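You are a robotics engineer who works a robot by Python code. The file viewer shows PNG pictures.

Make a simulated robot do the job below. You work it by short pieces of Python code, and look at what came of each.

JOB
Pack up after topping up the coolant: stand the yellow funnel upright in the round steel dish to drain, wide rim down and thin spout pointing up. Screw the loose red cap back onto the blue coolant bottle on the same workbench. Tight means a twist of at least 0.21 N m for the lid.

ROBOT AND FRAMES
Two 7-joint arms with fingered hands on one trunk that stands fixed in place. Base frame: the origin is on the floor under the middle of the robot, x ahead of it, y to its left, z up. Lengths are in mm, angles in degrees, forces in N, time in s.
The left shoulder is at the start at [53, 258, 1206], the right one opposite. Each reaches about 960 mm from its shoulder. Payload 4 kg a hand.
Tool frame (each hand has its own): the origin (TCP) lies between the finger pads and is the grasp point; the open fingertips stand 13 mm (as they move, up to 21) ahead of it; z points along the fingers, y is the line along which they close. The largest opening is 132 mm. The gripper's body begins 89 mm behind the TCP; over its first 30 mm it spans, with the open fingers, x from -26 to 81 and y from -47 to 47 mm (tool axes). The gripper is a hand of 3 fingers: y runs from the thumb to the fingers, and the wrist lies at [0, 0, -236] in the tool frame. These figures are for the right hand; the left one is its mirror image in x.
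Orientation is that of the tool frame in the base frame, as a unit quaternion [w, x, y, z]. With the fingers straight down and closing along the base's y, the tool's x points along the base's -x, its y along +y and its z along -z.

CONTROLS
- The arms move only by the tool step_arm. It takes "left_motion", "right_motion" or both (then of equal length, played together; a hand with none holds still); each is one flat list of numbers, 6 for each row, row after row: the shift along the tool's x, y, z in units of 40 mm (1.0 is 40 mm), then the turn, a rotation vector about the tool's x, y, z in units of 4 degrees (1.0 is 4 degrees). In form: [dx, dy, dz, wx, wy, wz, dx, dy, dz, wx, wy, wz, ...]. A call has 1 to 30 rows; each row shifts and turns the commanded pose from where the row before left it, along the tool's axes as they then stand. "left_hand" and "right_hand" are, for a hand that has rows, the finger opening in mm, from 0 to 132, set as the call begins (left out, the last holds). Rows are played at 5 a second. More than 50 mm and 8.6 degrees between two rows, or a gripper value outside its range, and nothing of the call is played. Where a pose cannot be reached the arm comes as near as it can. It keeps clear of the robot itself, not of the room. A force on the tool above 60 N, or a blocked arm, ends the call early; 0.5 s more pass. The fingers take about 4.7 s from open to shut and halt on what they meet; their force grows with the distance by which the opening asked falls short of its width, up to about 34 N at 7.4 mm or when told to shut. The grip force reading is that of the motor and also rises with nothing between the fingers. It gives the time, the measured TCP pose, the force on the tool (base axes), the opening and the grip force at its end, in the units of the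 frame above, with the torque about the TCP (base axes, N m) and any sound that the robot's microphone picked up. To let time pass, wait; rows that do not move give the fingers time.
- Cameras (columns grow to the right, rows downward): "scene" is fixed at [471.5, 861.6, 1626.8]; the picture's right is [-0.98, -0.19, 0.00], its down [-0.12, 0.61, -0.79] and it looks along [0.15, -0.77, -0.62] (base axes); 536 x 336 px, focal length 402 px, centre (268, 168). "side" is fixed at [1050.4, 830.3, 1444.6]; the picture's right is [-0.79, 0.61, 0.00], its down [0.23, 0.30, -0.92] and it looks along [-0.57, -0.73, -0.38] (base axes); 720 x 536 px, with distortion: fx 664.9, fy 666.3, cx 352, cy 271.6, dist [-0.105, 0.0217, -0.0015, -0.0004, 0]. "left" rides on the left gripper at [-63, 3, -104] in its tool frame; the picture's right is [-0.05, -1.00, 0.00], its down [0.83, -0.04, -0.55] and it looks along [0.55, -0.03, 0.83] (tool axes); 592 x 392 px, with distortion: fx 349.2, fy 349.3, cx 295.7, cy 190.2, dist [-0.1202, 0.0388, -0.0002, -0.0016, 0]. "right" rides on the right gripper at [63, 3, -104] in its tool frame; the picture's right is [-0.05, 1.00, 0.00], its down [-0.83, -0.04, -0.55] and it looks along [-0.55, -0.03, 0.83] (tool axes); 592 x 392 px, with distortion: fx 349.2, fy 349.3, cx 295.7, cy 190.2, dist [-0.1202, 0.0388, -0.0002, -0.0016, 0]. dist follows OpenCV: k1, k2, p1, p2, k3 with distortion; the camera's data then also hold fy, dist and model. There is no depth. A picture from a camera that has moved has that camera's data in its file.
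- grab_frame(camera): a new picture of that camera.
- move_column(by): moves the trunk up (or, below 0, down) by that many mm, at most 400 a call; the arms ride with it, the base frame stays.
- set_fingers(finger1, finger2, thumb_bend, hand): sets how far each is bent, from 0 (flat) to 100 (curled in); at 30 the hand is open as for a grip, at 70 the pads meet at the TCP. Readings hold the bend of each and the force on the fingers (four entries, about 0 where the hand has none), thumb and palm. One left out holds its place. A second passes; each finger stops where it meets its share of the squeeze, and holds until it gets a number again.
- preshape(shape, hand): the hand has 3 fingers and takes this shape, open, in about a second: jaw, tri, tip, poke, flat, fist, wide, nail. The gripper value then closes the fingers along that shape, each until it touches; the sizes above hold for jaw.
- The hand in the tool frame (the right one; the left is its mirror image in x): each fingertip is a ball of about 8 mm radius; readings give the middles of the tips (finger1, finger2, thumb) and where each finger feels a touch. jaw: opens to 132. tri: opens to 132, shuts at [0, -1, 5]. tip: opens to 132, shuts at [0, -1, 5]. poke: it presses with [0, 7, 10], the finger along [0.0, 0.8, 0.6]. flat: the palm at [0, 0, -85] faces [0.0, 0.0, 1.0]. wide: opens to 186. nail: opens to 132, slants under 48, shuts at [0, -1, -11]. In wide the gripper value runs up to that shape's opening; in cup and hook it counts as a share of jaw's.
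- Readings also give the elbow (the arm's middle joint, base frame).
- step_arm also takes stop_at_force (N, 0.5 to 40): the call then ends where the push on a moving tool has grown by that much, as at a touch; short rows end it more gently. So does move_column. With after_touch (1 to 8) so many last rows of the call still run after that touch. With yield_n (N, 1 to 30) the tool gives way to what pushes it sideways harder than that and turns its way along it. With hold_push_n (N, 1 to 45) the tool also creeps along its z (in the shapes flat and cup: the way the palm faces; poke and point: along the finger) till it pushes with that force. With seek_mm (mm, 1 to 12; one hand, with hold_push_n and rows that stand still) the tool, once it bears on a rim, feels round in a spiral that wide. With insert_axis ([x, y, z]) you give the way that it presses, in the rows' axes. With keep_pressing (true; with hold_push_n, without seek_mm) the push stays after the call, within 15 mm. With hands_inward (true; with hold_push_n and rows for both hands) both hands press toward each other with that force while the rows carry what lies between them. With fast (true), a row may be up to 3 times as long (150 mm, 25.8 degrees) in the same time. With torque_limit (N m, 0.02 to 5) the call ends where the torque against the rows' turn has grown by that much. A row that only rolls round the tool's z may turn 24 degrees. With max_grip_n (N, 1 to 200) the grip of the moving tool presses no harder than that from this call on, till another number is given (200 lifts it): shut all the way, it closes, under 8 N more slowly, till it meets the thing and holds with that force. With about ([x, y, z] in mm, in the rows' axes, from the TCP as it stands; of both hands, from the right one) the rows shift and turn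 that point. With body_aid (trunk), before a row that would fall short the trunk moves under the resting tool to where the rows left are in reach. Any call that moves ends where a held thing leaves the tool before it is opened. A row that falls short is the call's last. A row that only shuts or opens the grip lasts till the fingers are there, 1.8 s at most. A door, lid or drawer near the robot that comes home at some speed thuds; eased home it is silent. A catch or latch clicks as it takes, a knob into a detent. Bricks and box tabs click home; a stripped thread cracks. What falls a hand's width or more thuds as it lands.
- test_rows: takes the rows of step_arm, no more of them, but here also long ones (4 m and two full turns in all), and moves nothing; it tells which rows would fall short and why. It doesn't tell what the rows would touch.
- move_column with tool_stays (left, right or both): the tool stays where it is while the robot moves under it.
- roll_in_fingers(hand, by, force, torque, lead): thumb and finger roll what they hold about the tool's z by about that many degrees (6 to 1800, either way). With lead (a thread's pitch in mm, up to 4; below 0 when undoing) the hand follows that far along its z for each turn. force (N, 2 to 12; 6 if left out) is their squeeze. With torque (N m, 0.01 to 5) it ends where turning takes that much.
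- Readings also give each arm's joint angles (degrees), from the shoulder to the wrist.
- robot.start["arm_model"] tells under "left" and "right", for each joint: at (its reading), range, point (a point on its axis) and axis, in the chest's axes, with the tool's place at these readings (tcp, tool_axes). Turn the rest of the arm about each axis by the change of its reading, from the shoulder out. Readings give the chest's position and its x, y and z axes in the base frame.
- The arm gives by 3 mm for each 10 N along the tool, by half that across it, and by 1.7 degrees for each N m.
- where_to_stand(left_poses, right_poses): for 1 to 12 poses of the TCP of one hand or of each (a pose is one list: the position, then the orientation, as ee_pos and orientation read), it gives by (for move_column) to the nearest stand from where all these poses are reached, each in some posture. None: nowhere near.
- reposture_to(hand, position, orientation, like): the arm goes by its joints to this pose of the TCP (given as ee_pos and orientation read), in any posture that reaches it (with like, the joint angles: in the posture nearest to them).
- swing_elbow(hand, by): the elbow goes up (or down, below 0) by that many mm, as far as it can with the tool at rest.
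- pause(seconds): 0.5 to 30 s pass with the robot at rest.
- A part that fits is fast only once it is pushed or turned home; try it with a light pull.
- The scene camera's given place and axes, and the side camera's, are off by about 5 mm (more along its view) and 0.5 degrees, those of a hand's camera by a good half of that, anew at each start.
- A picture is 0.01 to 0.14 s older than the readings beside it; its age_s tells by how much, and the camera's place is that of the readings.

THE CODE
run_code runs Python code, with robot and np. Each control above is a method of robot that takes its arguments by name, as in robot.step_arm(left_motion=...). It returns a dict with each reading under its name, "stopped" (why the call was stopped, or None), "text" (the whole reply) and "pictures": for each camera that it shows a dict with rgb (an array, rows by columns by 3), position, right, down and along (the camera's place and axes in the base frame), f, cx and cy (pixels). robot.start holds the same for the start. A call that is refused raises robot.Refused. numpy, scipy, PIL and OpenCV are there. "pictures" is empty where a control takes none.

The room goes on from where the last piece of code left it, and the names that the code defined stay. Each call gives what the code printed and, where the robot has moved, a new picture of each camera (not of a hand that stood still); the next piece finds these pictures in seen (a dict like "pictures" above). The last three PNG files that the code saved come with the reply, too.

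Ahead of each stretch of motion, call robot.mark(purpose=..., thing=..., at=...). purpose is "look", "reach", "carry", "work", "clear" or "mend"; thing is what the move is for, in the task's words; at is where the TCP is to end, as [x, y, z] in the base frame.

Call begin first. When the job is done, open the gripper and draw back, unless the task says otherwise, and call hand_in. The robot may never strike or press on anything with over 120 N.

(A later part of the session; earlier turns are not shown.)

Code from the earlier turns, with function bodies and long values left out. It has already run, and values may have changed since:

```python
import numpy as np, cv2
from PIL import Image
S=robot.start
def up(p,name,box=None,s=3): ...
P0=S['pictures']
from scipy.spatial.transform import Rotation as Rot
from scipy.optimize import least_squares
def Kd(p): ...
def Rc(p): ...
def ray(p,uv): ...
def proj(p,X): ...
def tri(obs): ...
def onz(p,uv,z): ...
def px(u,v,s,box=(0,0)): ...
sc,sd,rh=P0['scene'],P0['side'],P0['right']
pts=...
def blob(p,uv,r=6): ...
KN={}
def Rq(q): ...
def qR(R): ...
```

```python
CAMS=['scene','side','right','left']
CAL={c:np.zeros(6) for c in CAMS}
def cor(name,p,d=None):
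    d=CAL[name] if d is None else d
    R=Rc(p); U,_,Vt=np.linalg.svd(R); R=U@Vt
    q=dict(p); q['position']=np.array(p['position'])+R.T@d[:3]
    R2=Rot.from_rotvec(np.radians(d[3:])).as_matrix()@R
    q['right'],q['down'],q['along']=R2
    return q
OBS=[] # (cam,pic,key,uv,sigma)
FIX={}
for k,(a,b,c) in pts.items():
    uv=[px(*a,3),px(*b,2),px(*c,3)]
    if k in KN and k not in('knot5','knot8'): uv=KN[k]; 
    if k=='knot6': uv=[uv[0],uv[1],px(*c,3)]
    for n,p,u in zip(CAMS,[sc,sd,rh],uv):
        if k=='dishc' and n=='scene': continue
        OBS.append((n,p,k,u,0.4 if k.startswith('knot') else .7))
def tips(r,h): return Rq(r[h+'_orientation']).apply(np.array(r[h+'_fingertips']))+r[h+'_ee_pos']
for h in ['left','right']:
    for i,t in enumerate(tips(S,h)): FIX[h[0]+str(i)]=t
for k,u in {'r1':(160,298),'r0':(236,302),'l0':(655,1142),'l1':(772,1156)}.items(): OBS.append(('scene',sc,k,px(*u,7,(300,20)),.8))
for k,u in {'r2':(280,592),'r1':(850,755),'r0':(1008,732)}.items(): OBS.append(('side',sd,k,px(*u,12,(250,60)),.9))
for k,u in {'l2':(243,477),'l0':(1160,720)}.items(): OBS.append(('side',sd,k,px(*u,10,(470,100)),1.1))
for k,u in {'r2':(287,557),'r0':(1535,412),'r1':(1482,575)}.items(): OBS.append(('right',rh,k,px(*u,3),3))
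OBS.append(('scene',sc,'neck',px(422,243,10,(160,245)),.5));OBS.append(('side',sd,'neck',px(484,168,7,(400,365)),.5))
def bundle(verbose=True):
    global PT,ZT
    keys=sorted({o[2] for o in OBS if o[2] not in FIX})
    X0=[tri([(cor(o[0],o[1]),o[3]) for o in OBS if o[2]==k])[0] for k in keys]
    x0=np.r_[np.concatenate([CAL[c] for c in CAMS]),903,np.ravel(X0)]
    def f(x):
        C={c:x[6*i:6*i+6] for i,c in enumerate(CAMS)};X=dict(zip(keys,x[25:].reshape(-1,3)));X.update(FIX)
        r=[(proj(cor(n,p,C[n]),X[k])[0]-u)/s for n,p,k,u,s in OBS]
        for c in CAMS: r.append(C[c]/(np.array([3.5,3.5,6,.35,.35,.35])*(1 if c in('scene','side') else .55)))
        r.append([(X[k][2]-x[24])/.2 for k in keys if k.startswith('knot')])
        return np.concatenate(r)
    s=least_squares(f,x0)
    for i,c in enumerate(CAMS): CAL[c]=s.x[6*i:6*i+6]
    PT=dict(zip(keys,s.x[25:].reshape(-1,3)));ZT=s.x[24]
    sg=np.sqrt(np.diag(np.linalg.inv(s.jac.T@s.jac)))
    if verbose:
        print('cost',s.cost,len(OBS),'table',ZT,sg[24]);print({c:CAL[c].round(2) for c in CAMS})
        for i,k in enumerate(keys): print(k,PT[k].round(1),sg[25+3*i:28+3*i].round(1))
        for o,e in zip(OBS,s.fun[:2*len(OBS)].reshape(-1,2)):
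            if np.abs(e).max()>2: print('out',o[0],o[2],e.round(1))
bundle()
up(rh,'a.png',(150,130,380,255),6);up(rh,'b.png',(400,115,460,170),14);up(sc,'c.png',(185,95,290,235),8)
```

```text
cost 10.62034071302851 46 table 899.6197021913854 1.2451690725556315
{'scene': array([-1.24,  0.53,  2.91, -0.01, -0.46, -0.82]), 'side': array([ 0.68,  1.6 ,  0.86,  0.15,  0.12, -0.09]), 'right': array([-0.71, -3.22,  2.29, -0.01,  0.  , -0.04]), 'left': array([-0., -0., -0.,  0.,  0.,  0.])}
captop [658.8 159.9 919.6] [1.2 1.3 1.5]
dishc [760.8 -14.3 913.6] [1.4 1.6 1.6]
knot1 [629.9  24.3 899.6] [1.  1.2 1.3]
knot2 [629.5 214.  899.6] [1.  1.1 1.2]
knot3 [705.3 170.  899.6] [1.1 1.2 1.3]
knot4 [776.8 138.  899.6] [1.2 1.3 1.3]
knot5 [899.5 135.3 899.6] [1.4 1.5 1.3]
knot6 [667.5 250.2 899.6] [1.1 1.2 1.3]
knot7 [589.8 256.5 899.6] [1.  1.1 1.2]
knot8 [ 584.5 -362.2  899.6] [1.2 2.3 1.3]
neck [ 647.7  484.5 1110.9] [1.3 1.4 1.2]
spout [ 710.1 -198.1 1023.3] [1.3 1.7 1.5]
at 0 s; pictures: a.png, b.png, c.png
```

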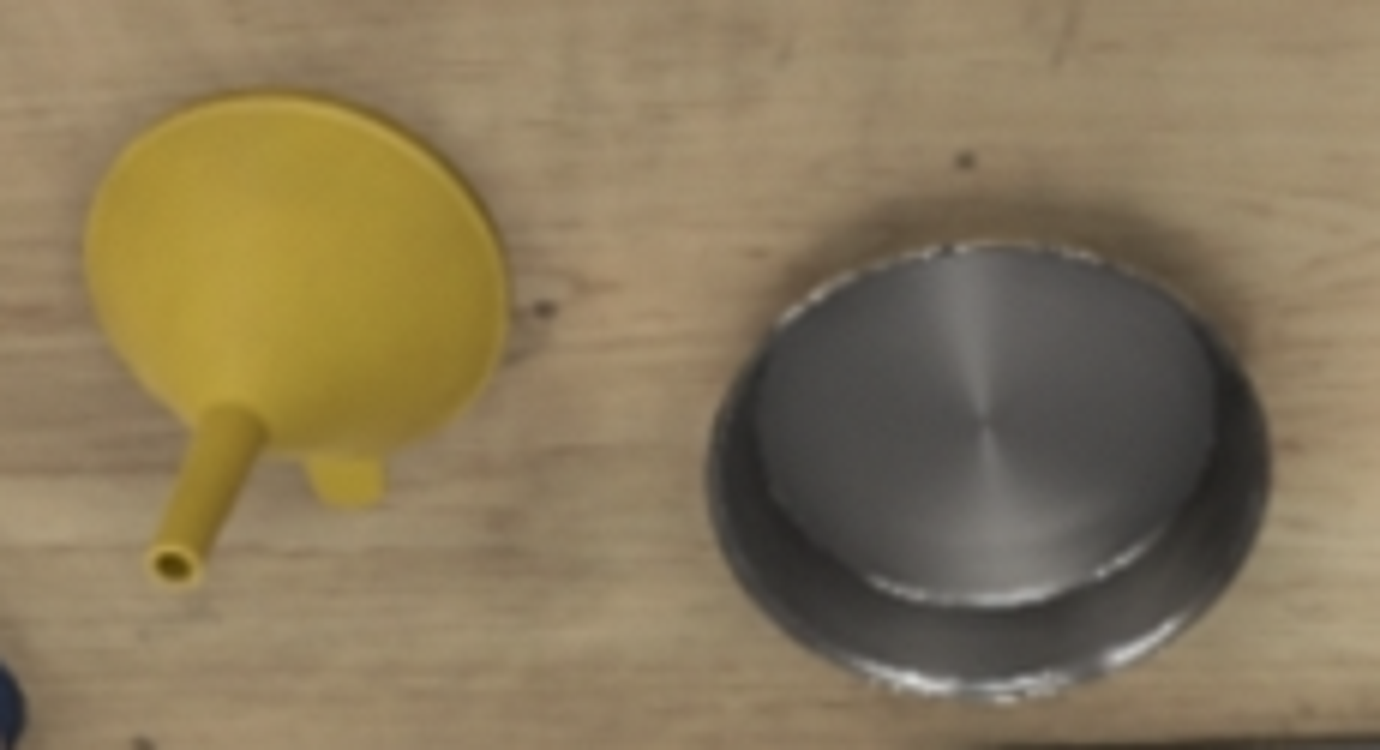

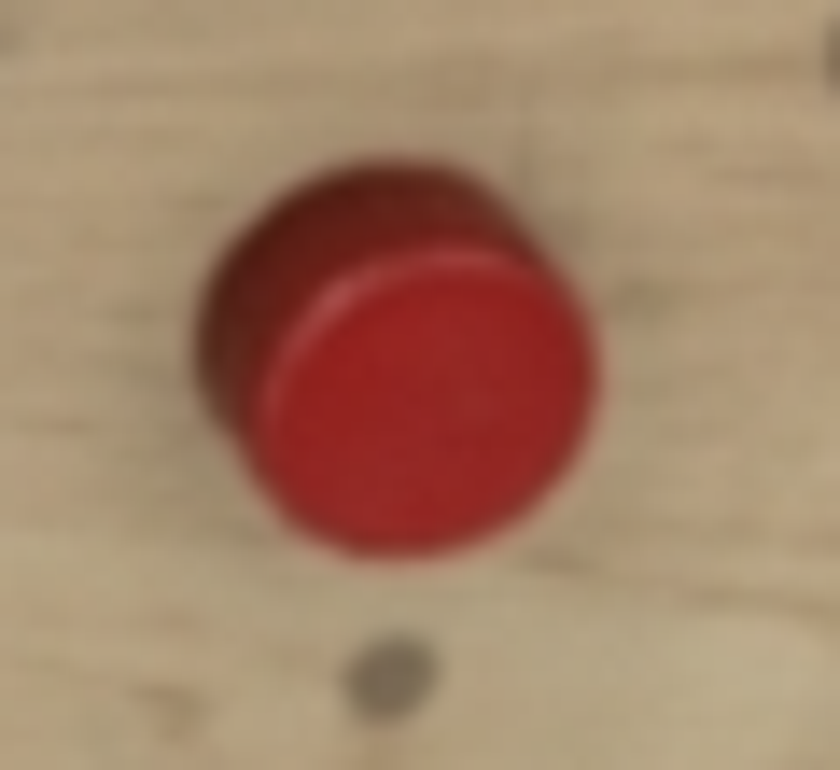

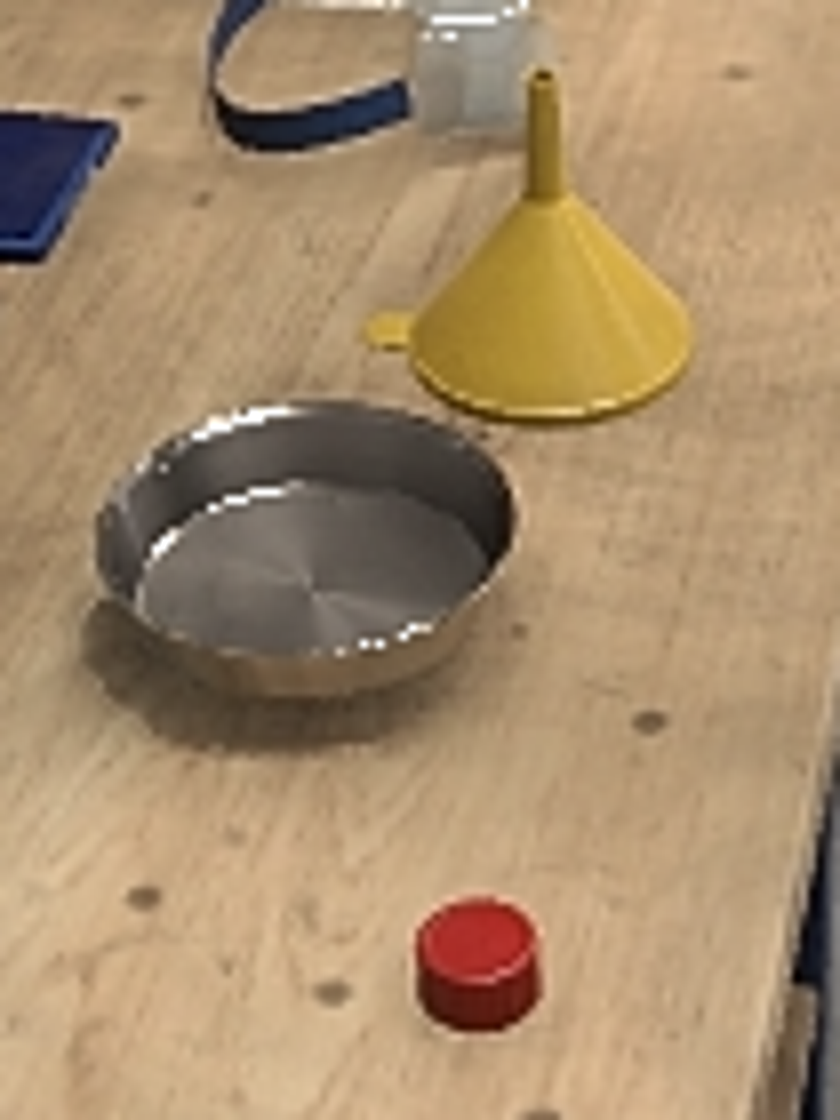

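```python
def fitcirc(obs,x0,z=None):
    def f(x):
        zz=x[2] if z is None else z
        r=[]
        for p,uvs in obs:
            t=np.linspace(0,2*np.pi,721)
            c=proj(p,np.c_[x[0]+x[3]*np.cos(t),x[1]+x[3]*np.sin(t),np.full_like(t,zz)])
            for uv in uvs:
                d=np.linalg.norm(c[:-1]-uv,axis=1);i=d.argmin();e=c[i+1]-c[i];e/=np.linalg.norm(e)
                w=np.array(uv)-c[i];r.append(e[0]*w[1]-e[1]*w[0])
        return np.array(r)
    s=least_squares(f,x0,diff_step=1e-5)
    if z is not None:s.x[2]=z
    return s.x.round(1),round(float(np.sqrt((s.fun**2).mean())),2)
csc,csd,crh=cor('scene',sc),cor('side',sd),cor('right',rh)
A=lambda l:[px(*u,6,(150,130)) for u in l]
B=lambda l:[px(*u,6,(90,255)) for u in l]
C_=lambda l:[px(*u,8,(185,95)) for u in l]
print('dish rim',fitcirc([(crh,A([(706,475),(1272,465),(990,240),(1000,701),(790,312),(1160,640),(800,640),(1190,302)])),(csd,B([(101,715),(718,635),(460,522),(340,838),(200,600),(600,778)])),(csc,C_([(95,550),(519,515),(310,399),(310,657)]))],[760,-14,940,70]))
print('dish floor',fitcirc([(crh,A([(757,420),(1216,410),(990,606),(870,580),(1140,555)])),(csd,B([(170,790),(260,695),(450,643),(620,662)])),(csc,C_([(135,590),(310,480),(180,520),(450,515)]))],[760,-14,913,60]))
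print('dishc',tri([(crh,A([(986,425)])[0]),(csd,B([(428,776)])[0]),(csc,C_([(312,592)])[0])]))
print('funnel rim',fitcirc([(crh,A([(85,255),(270,92),(506,300),(430,435),(150,130),(440,170)])),(csd,B([(138,500),(542,445),(230,550),(490,505)])),(csc,C_([(408,345),(694,335),(550,414)]))],[710,-198,905,50]))
print('tab',tri([(crh,A([(355,507)])[0]),(csd,B([(85,560)])[0]),(csc,C_([(363,331)])[0])]))
print('spout base',tri([(crh,A([(232,430)])[0]),(csd,B([(313,258)])[0]),(csc,C_([(547,192)])[0])]))
print('spout tip',tri([(crh,A([(174,565)])[0]),(csd,B([(289,88)])[0]),(csc,C_([(543,76)])[0])]))
D=np.dot(np.array([710,-198,1000])-csd['position'],csd['along']);print('spout d',42/6*D/665,62/6*D/665)
E=lambda l:[px(*u,14,(400,115)) for u in l]
print('cap top',fitcirc([(crh,E([(600,380),(400,562),(250,430),(450,245),(320,300),(540,490)])),(csd,B([(1056,930),(1224,915),(1145,876),(1135,970)])),(csc,C_([(416,945),(540,940),(478,897),(478,984)]))],[659,160,920,20]))
print('cap bot',fitcirc([(crh,E([(195,345),(390,157),(270,215)])),(csd,B([(1058,1005),(1230,995),(1140,1048)])),(csc,C_([(418,990),(542,985),(480,1031)]))],[659,160,900,20]))
print('neck',fitcirc([(csc,[px(*u,10,(160,245)) for u in [(314,258),(530,228),(432,157),(400,334),(350,188),(500,178)]]),(csd,[px(*u,7,(400,365)) for u in [(353,160),(617,180),(470,97),(500,241),(400,215),(570,118)]])],[648,484,1111,17]))
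```

```text
dish rim (array([759.8, -15.1, 940.6,  74.8]), 0.41)
dish floor (array([760.4, -14.3, 913.6,  63.1]), 0.23)
dishc (array([760.6, -14.4, 910.7]), [0.5, 0.1, 0.5])
funnel rim (array([ 710. , -198.8,  906.7,   57.4]), 0.35)
tab (array([ 788.4, -198.2,  899.9]), [0.6, 0.5, 0.5])
spout base (array([ 710.1, -199. ,  971.8]), [0.1, 0.3, 0.3])
spout tip (array([ 710.2, -198.8, 1023.7]), [0.1, 0.3, 0.3])
spout d 11.723027396490007 17.30542139481858
cap top (array([659.6, 160.3, 920.8,  18.9]), 0.24)
cap bot (array([660. , 161.1, 900.9,  19.8]), 0.16)
neck (array([ 647.6,  484.7, 1111.1,   17.2]), 0.22)
at 0 s; pictures: none, as the robot has not moved
```

```python
F=lambda u:px(*u,10,(160,245)); G=lambda u:px(*u,7,(400,365))
a,b=onz(csc,F((385,845)),1040),onz(csc,F((765,522)),1040);print(a,b,np.degrees(np.arctan2(*(a-b)[1::-1])))
a,b=onz(csd,G((305,992)),1030),onz(csd,G((200,650)),1030);print(a,b,np.degrees(np.arctan2(*(a-b)[1::-1])))
def Rside(az,dip):
    a,d=np.radians([az,dip]); z=np.array([np.cos(a)*np.cos(d),np.sin(a)*np.cos(d),-np.sin(d)])
    y=np.array([np.sin(a),-np.cos(a),0]); return Rot.from_matrix(np.c_[np.cross(y,z),y,z])
def Rdown(yaw): return Rot.from_euler('z',yaw,degrees=True)*Rq([0,0,1,0])
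def pose(p,R): return [float(v) for v in p]+qR(R)
def draw(p,curves,name,box,s):
    im=np.array(Image.fromarray(p['rgb']).crop(box).resize(((box[2]-box[0])*s,(box[3]-box[1])*s),Image.BICUBIC))
    for c in curves:
        uv=(proj(p,c)-box[:2]+.5)*s-.5
        cv2.polylines(im,[np.round(uv*16).astype(np.int32)],False,(0,255,0),1,cv2.LINE_AA,4)
    Image.fromarray(im).save(name)
def circ(c,r):
    t=np.linspace(0,2*np.pi,73);return np.c_[c[0]+r*np.cos(t),c[1]+r*np.sin(t),np.full_like(t,c[2])]
def rrect(c,az,L,W,r,z):
    o=[]
    for k,(sx,sy) in enumerate([(1,1),(-1,1),(-1,-1),(1,-1)]):
        for t in np.linspace(k*np.pi/2,(k+1)*np.pi/2,8): o.append([sx*(L/2-r)+r*np.cos(t),sy*(W/2-r)+r*np.sin(t),0])
    o.append(o[0]);return Rot.from_euler('z',az,degrees=True).apply(o)+[c[0],c[1],z]
cs=[rrect((647.6,484.7),53,108,60,15,z) for z in (902,960,1020,1060)]
draw(csc,cs,'a.png',(160,245,260,336),8);draw(csd,cs,'b.png',(400,365,540,536),5)
draw(csd,[circ((760,-14.7,z),r) for z,r in[(940.6,74.8),(930,71),(920,68),(913,64),(905,55)]],'c.png',(95,325,225,425),10)
N=np.array([647.6,484.7,1111.])
for back,z,dip in[(20,1020,10),(30,1030,10),(35,1030,10),(10,1020,10)]:
    pr=N-back*np.array([np.cos(np.radians(53)),np.sin(np.radians(53)),0]);pr[2]=z
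    r=robot.where_to_stand(left_poses=[pose(N+[0,0,5],Rdown(0)),pose([660,160,915],Rdown(0))],right_poses=[pose(pr,Rside(53,dip))]*2)
    print(back,r['text'])
print(robot.where_to_stand(right_poses=[pose([710,-199,1000],Rside(5,25)),pose([760,-15,1060],Rside(20,25))])['text'])
```

```text
[ 642.7  545.1 1040. ] [ 597.8  478.5 1040. ] 56.013168314070136
[ 708.8  519.5 1030. ] [ 671.9  461.4 1030. ] 57.579884833586824
20 by: None
30 by: -100.0
35 by: -100.0
10 by: None
by: 0.0
at 0 s; pictures: scene, side, a.png, b.png, c.png
```

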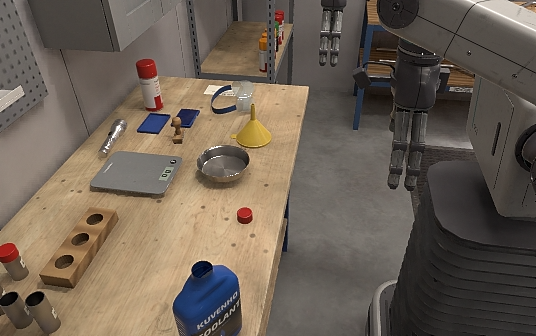

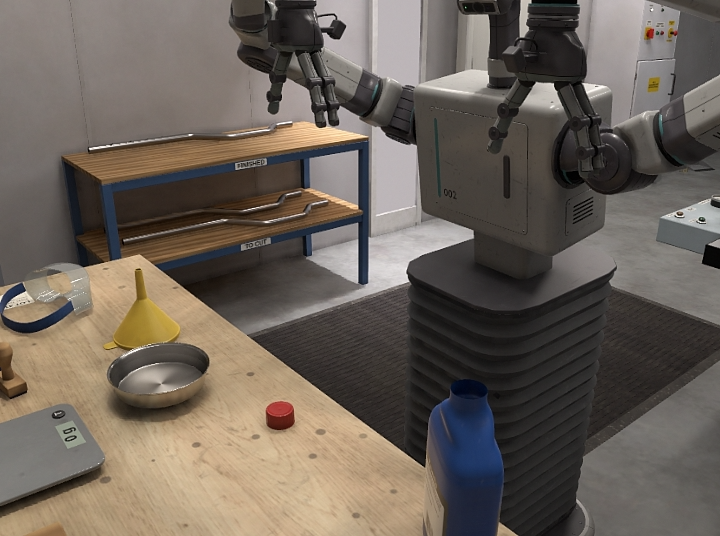

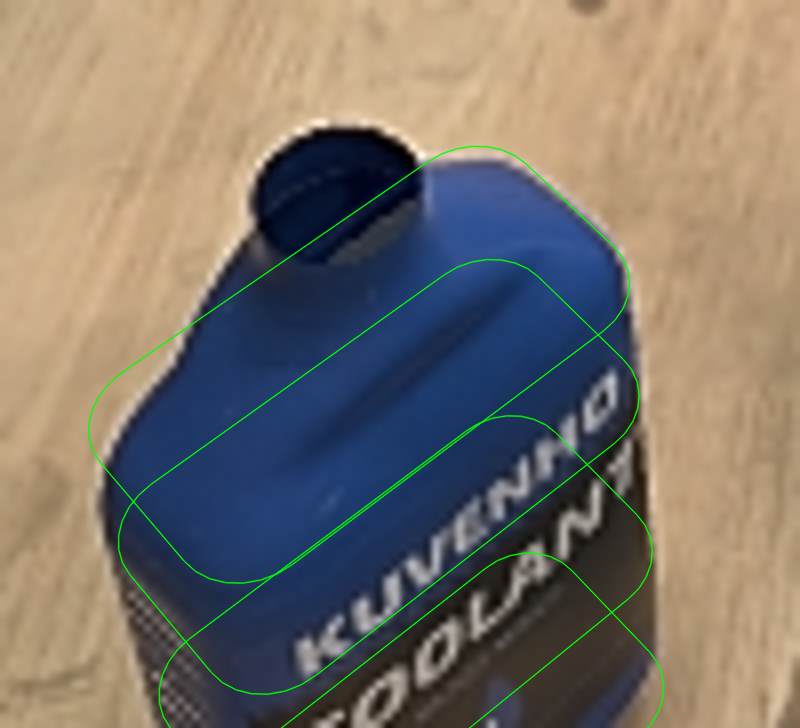

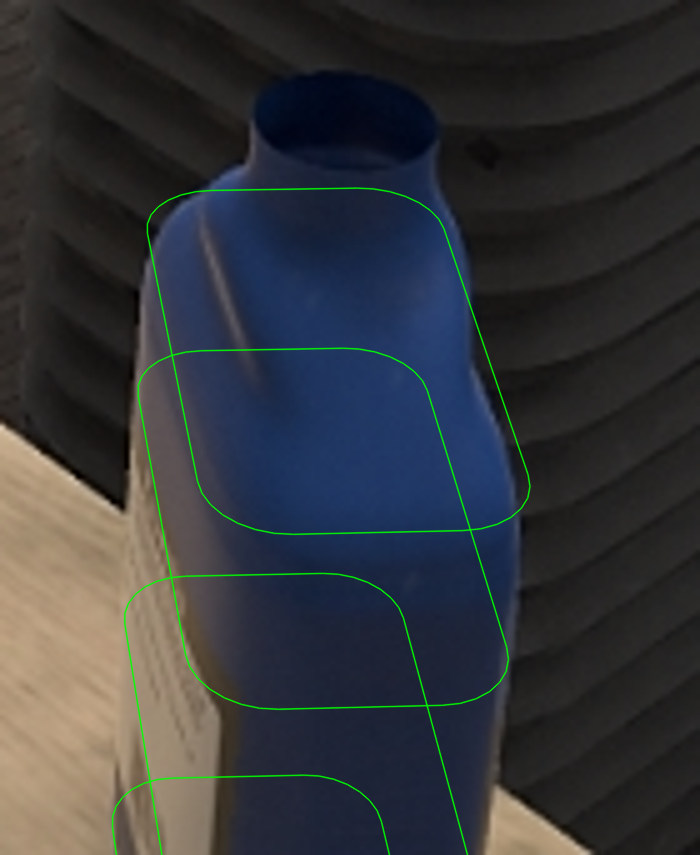

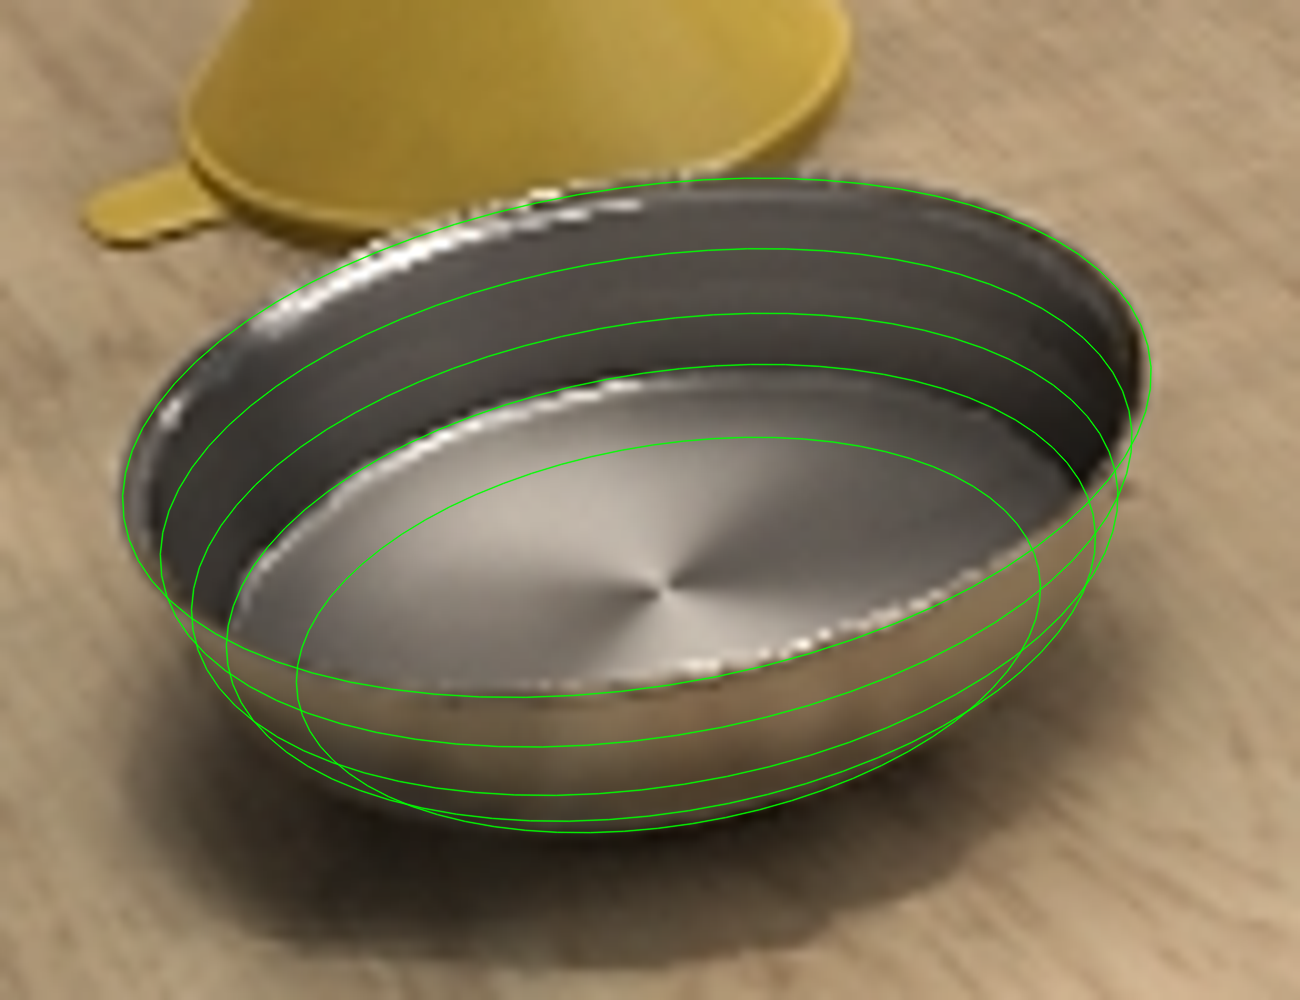

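```python
import time
ub=np.array([np.cos(np.radians(56)),np.sin(np.radians(56)),0])
t0=time.time()
for back,z,dip,az in[(25,1020,10,56),(30,1020,10,56),(35,1020,10,56),(30,1030,5,56),(30,1000,10,56),(25,1020,5,60),(30,1020,10,62),(20,1020,10,64),(40,1040,10,56)]:
    pr=N-back*ub;pr[2]=z
    r=robot.where_to_stand(right_poses=[pose(pr,Rside(az,dip))])
    print(back,z,dip,az,r['text'],round(time.time()-t0))
def rows_from(p0,R0,poses):
    out=[];p=np.array(p0,float);R=R0
    for q,Q in poses:
        out+=list(R.inv().apply(np.array(q)-p)/40)+list(np.degrees((R.inv()*Q).as_rotvec())/4);p=np.array(q,float);R=Q
    return [float(v) for v in out]
def ease(n,a=.25):
    t=(np.arange(n)+.5)/n;v=np.minimum(1,np.minimum(t,1-t)/a+.1);return np.cumsum(v)/v.sum()
def bez(P,s):
    P=[np.array(p,float) for p in P]
    while len(P)>1:P=[a+(b-a)*s for a,b in zip(P,P[1:])]
    return P[0]
def slerp(R0,R1,s): return R0*Rot.from_rotvec((R0.inv()*R1).as_rotvec()*s)
def chk(rows):
    a=np.array(rows).reshape(-1,6);return len(a),(np.linalg.norm(a[:,:3],axis=1)*40).max().round(1),(np.linalg.norm(a[:,3:],axis=1)*4).max().round(1)
L=S
def cur(h): return np.array(L[h+'_ee_pos']),Rq(L[h+'_orientation'])
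def rz(a): return Rot.from_euler('z',a,degrees=True)
p0,R0=cur('right')
RF=Rside(10,25); FS=np.array([710.1,-198.8,998.])
pre=FS-RF.apply([0,0,60])
Rm=RF*rz(179.9)
ps=[(bez([p0,p0+[40,-110,-80],pre-RF.apply([0,0,70]),pre],s),slerp(R0,Rm,s)*rz(-179.9*s)) for s in ease(29,.15)]
rows=rows_from(p0,R0,ps);print(chk(rows))
print(robot.test_rows(right_motion=rows)['text'])
```

```text
25 1020 10 56 by: None 0
30 1020 10 56 by: -100.0 0
35 1020 10 56 by: -100.0 0
30 1030 5 56 by: -100.0 1
30 1000 10 56 by: -100.0 1
25 1020 5 60 by: -100.0 1
30 1020 10 62 by: -100.0 1
20 1020 10 64 by: -100.0 1
40 1040 10 56 by: -100.0 1
(29, np.float64(17.3), np.float64(7.8))
every row is in reach
right fingertips at the last pose, as now bent (base frame): [[677.0, -281.0, 1034.0], [667.0, -283.0, 1012.0], [646.0, -135.0, 1023.0]]
at 0 s; pictures: scene, side
```

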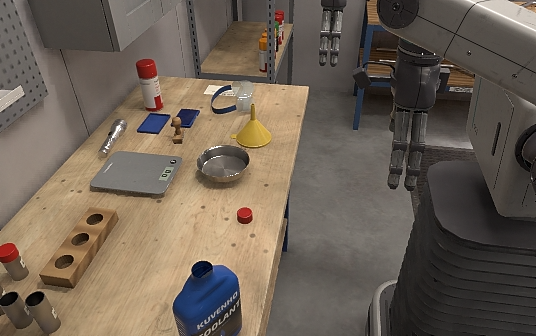

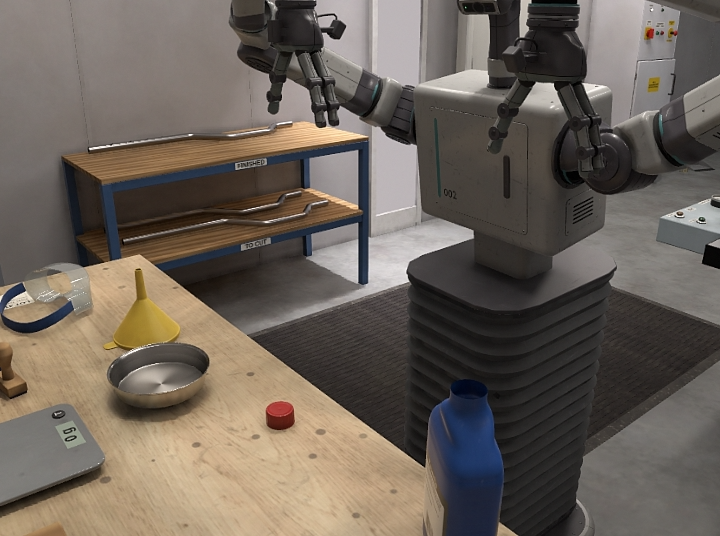

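```python
pr=N-30*ub;pr[2]=1020
r=robot.where_to_stand(right_poses=[pose(pr,Rside(58,10)),pose(FS,RF),pose([760,-15,1060],Rside(20,25)),pose([760,-15,1008],Rside(20,25))],left_poses=[pose(N+[0,0,50],Rdown(0)),pose(N,Rdown(90)),pose([660,160,915],Rdown(90)),pose(N,Rdown(-90))])
print(r['text'])
def show(r,hs=('left','right')):
    print('t',r['t'],'stopped',r['stopped'])
    for h in hs:
        for k in ['ee_pos','orientation','force','wrist_torque','width','finger_force','finger forces','fingertips','joint angles','elbow']: print(' ',h,k,r.get(h+'_'+k))
    for l in r['text'].split('\n'):
        if not any(l.startswith(h+'_'+k) for h in('left','right') for k in ['ee_pos','orientation','force:','wrist_torque:','width','finger_force','finger forces','fingertips','joint angles','elbow','shape','bend']): print(' |',l)
if r.get('by')==-100.0:
    robot.mark(purpose='reach',thing='yellow funnel',at=FS.tolist())
    L=robot.move_column(by=-100);show(L)
    p0,R0=cur('right')
    ps=[(bez([p0,p0+[40,-90,-40],pre-RF.apply([0,0,60]),pre],s),slerp(R0,Rm,s)*rz(-179.9*s)) for s in ease(27,.15)]
    rows=rows_from(p0,R0,ps);print(chk(rows))
    print(robot.test_rows(right_motion=rows)['text'])
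```

```text
by: -100.0
t 1.8 stopped None
  left ee_pos [363.6, 329.6, 1165.0]
  left orientation [0.001, -0.001, 1.0, 0.002]
  left force [0.9, 0.0, 0.1]
  left wrist_torque [0.0, 0.01, -0.01]
  left width 132.2
  left finger_force 0.2
  left finger forces [0.1, 0.1, 0.0, 0.0, 0.1, 0.0]
  left fingertips [[-12.0, 74.1, 4.8], [11.8, 74.8, 4.7], [0.7, -75.9, 3.9]]
  left joint angles [26.9, 118.3, 26.0, 113.6, -47.6, 108.9, -55.1]
  left elbow [89.1, 550.1, 1266.1]
  right ee_pos [487.6, -29.8, 1185.1]
  right orientation [0.002, -0.001, 1.0, -0.002]
  right force [-0.1, 1.0, -0.6]
  right wrist_torque [-0.02, -0.06, -0.01]
  right width 132.0
  right finger_force 0.1
  right finger forces [0.0, 0.0, 0.0, 0.0, 0.1, 0.1]
  right fingertips [[11.6, 73.9, 4.8], [-11.9, 74.2, 5.3], [0.3, -74.4, 4.2]]
  right joint angles [133.8, 22.0, -77.0, 80.8, -66.0, 115.5, 157.2]
  right elbow [382.5, -356.5, 1251.4]
 | t: 1.8
 | trunk travel left (down, up): [-138.0, 324.0]
 | chest position: [69.4, 7.2, 1099.8]
 | chest axes: [[0.9616, -0.002, -0.2744], [0.0001, 1.0, -0.007], [0.2744, 0.0067, 0.9616]]
(27, np.float64(15.0), np.float64(8.4))
every row is in reach
right fingertips at the last pose, as now bent (base frame): [[678.0, -280.0, 1028.0], [667.0, -281.0, 1007.0], [646.0, -134.0, 1019.0]]
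at 2 s; pictures: scene, right, left, side
```

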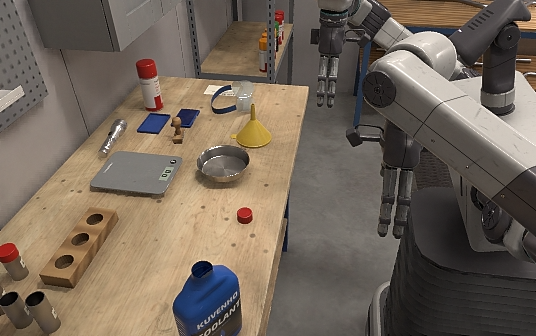

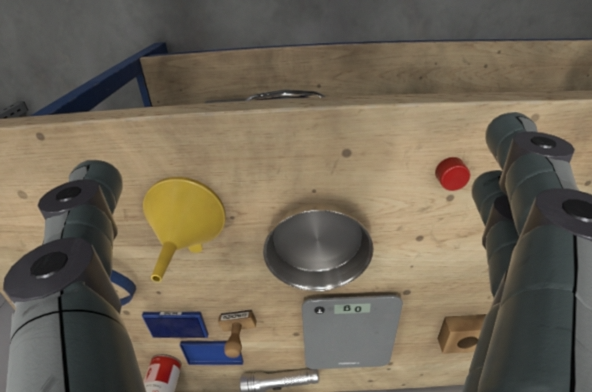

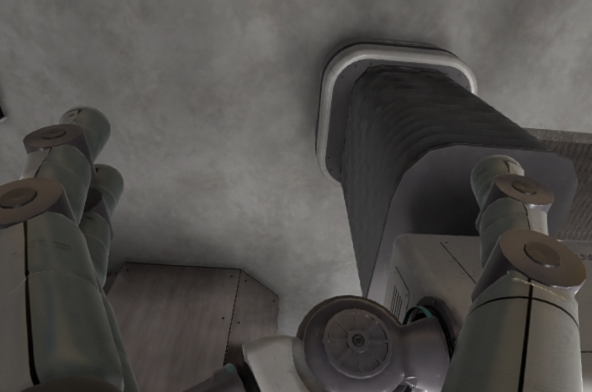

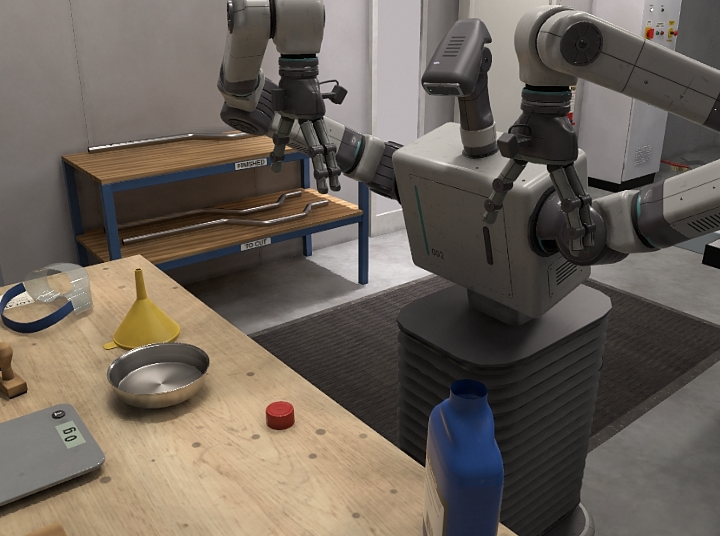

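```python
P1=dict(seen)
g=robot.grab_frame(camera='right');print(g.keys(),g['text'][:600])
print(seen['right']['position'],g['pictures']['right']['position'])
print(robot.test_rows(right_motion=[0]*6,left_motion=[0]*6)['text']);print(tips(L,'right'),tips(L,'left'))
def campose(h,p):
    Rt0=Rq(S[h+'_orientation']);c0=P0[h]
    off=Rt0.inv().apply(c0['position']-np.array(S[h+'_ee_pos']))
    Rt=Rot.from_matrix(Rc(p).T@Rc(c0))*Rt0
    return p['position']-Rt.apply(off),Rt
p0,R0=campose('right',g['pictures']['right']);print(p0,qR(R0))
ps=[(bez([p0,p0+[40,-90,-40],pre-RF.apply([0,0,60]),pre],s),slerp(R0,Rm,s)*rz(-179.9*s)) for s in ease(27,.15)]
L=robot.step_arm(right_motion=rows_from(p0,R0,ps),right_hand=48);show(L,['right']);print(pre,qR(RF))
```

```text
dict_keys(['stopped', 'text', 'taken', 'pictures']) taken
[ 423.7  -25.8 1289.2] [ 423.7  -25.8 1289.2]
every row is in reach
left fingertips at the last pose, as now bent (base frame): [[375.0, 402.0, 1158.0], [351.0, 402.0, 1158.0], [363.0, 253.0, 1159.0]]
right fingertips at the last pose, as now bent (base frame): [[475.0, 44.0, 1178.0], [499.0, 44.0, 1178.0], [487.0, -105.0, 1179.0]]
[[ 475.87212755   44.05678779 1179.95783068]
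 [ 499.37329694   44.40197438 1179.55054265]
 [ 487.46502311 -104.21664145 1181.19676333]] [[ 375.46103723  403.74242035 1160.52034588]
 [ 351.65953004  404.39450863 1160.57544855]
 [ 363.05988984  253.71496951 1160.79518983]]
[ 485.75033381  -29.78111399 1185.23684881] [0.0026311800385694787, -0.00030638583252981863, 0.9999953186663008, -0.0015315563358495818]
t 8.2 stopped None
  right ee_pos [656.1, -208.5, 1019.5]
  right orientation [-0.048, 0.841, 0.07, 0.534]
  right force [0.5, 0.1, -0.1]
  right wrist_torque [-0.02, -0.03, 0.01]
  right width 48.2
  right finger_force 0.0
  right finger forces [0.0, 0.0, 0.0, 0.0, 0.0, 0.0]
  right fingertips [[11.7, 32.2, 5.0], [-11.8, 31.8, 5.0], [0.1, -33.1, 4.4]]
  right joint angles [125.7, 70.2, -97.9, 126.5, -132.2, 54.0, -26.4]
  right elbow [235.0, -564.5, 1136.2]
 | t: 8.2
 | right joints allow a turn about the tool's z of: [210.0, -170.0]
 | trunk travel left (down, up): [-138.0, 324.0]
 | chest position: [68.9, 7.4, 1101.5]
 | chest axes: [[0.962, -0.0017, -0.2732], [0.0001, 1.0, -0.006], [0.2732, 0.0058, 0.9619]]
[ 656.54766388 -208.24272174 1023.3570957 ] [-0.04682874644349327, 0.8401820867347285, 0.07350640788684334, 0.5352550211218773]
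at 8 s; pictures: scene, right, side
```

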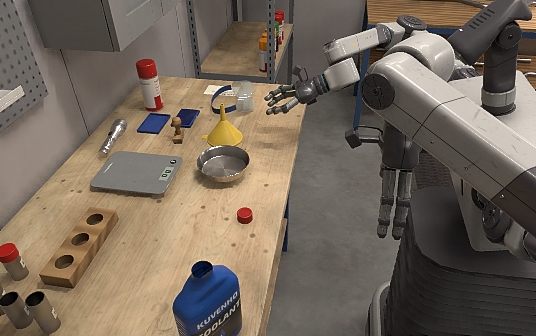

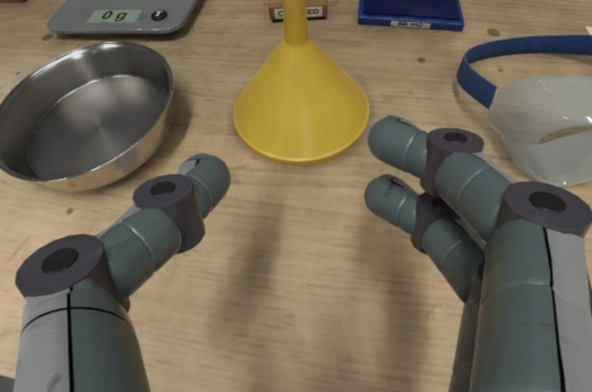

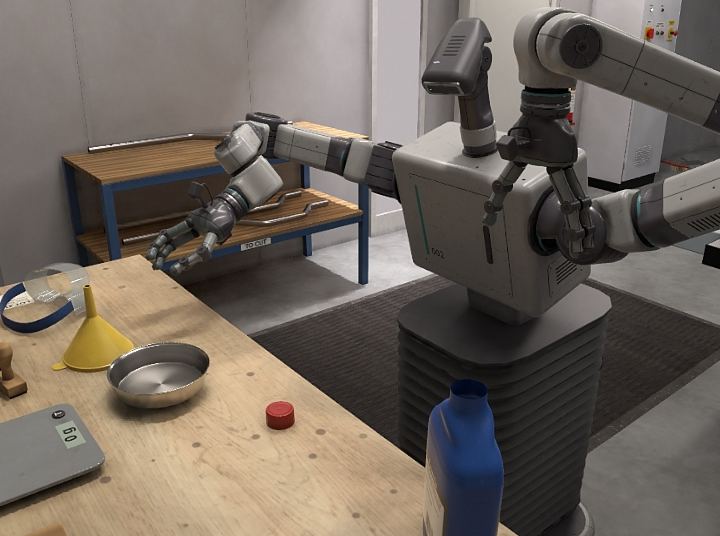

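```python
P2={c:robot.grab_frame(camera=c)['pictures'][c] for c in ['scene','side','right']}
up(P2['scene'],'a.png',(185,90,290,235),8);up(P2['side'],'b.png',(30,255,260,440),6);up(P2['right'],'c.png',s=3)
```

```text
at 8 s; pictures: a.png, b.png, c.png
```

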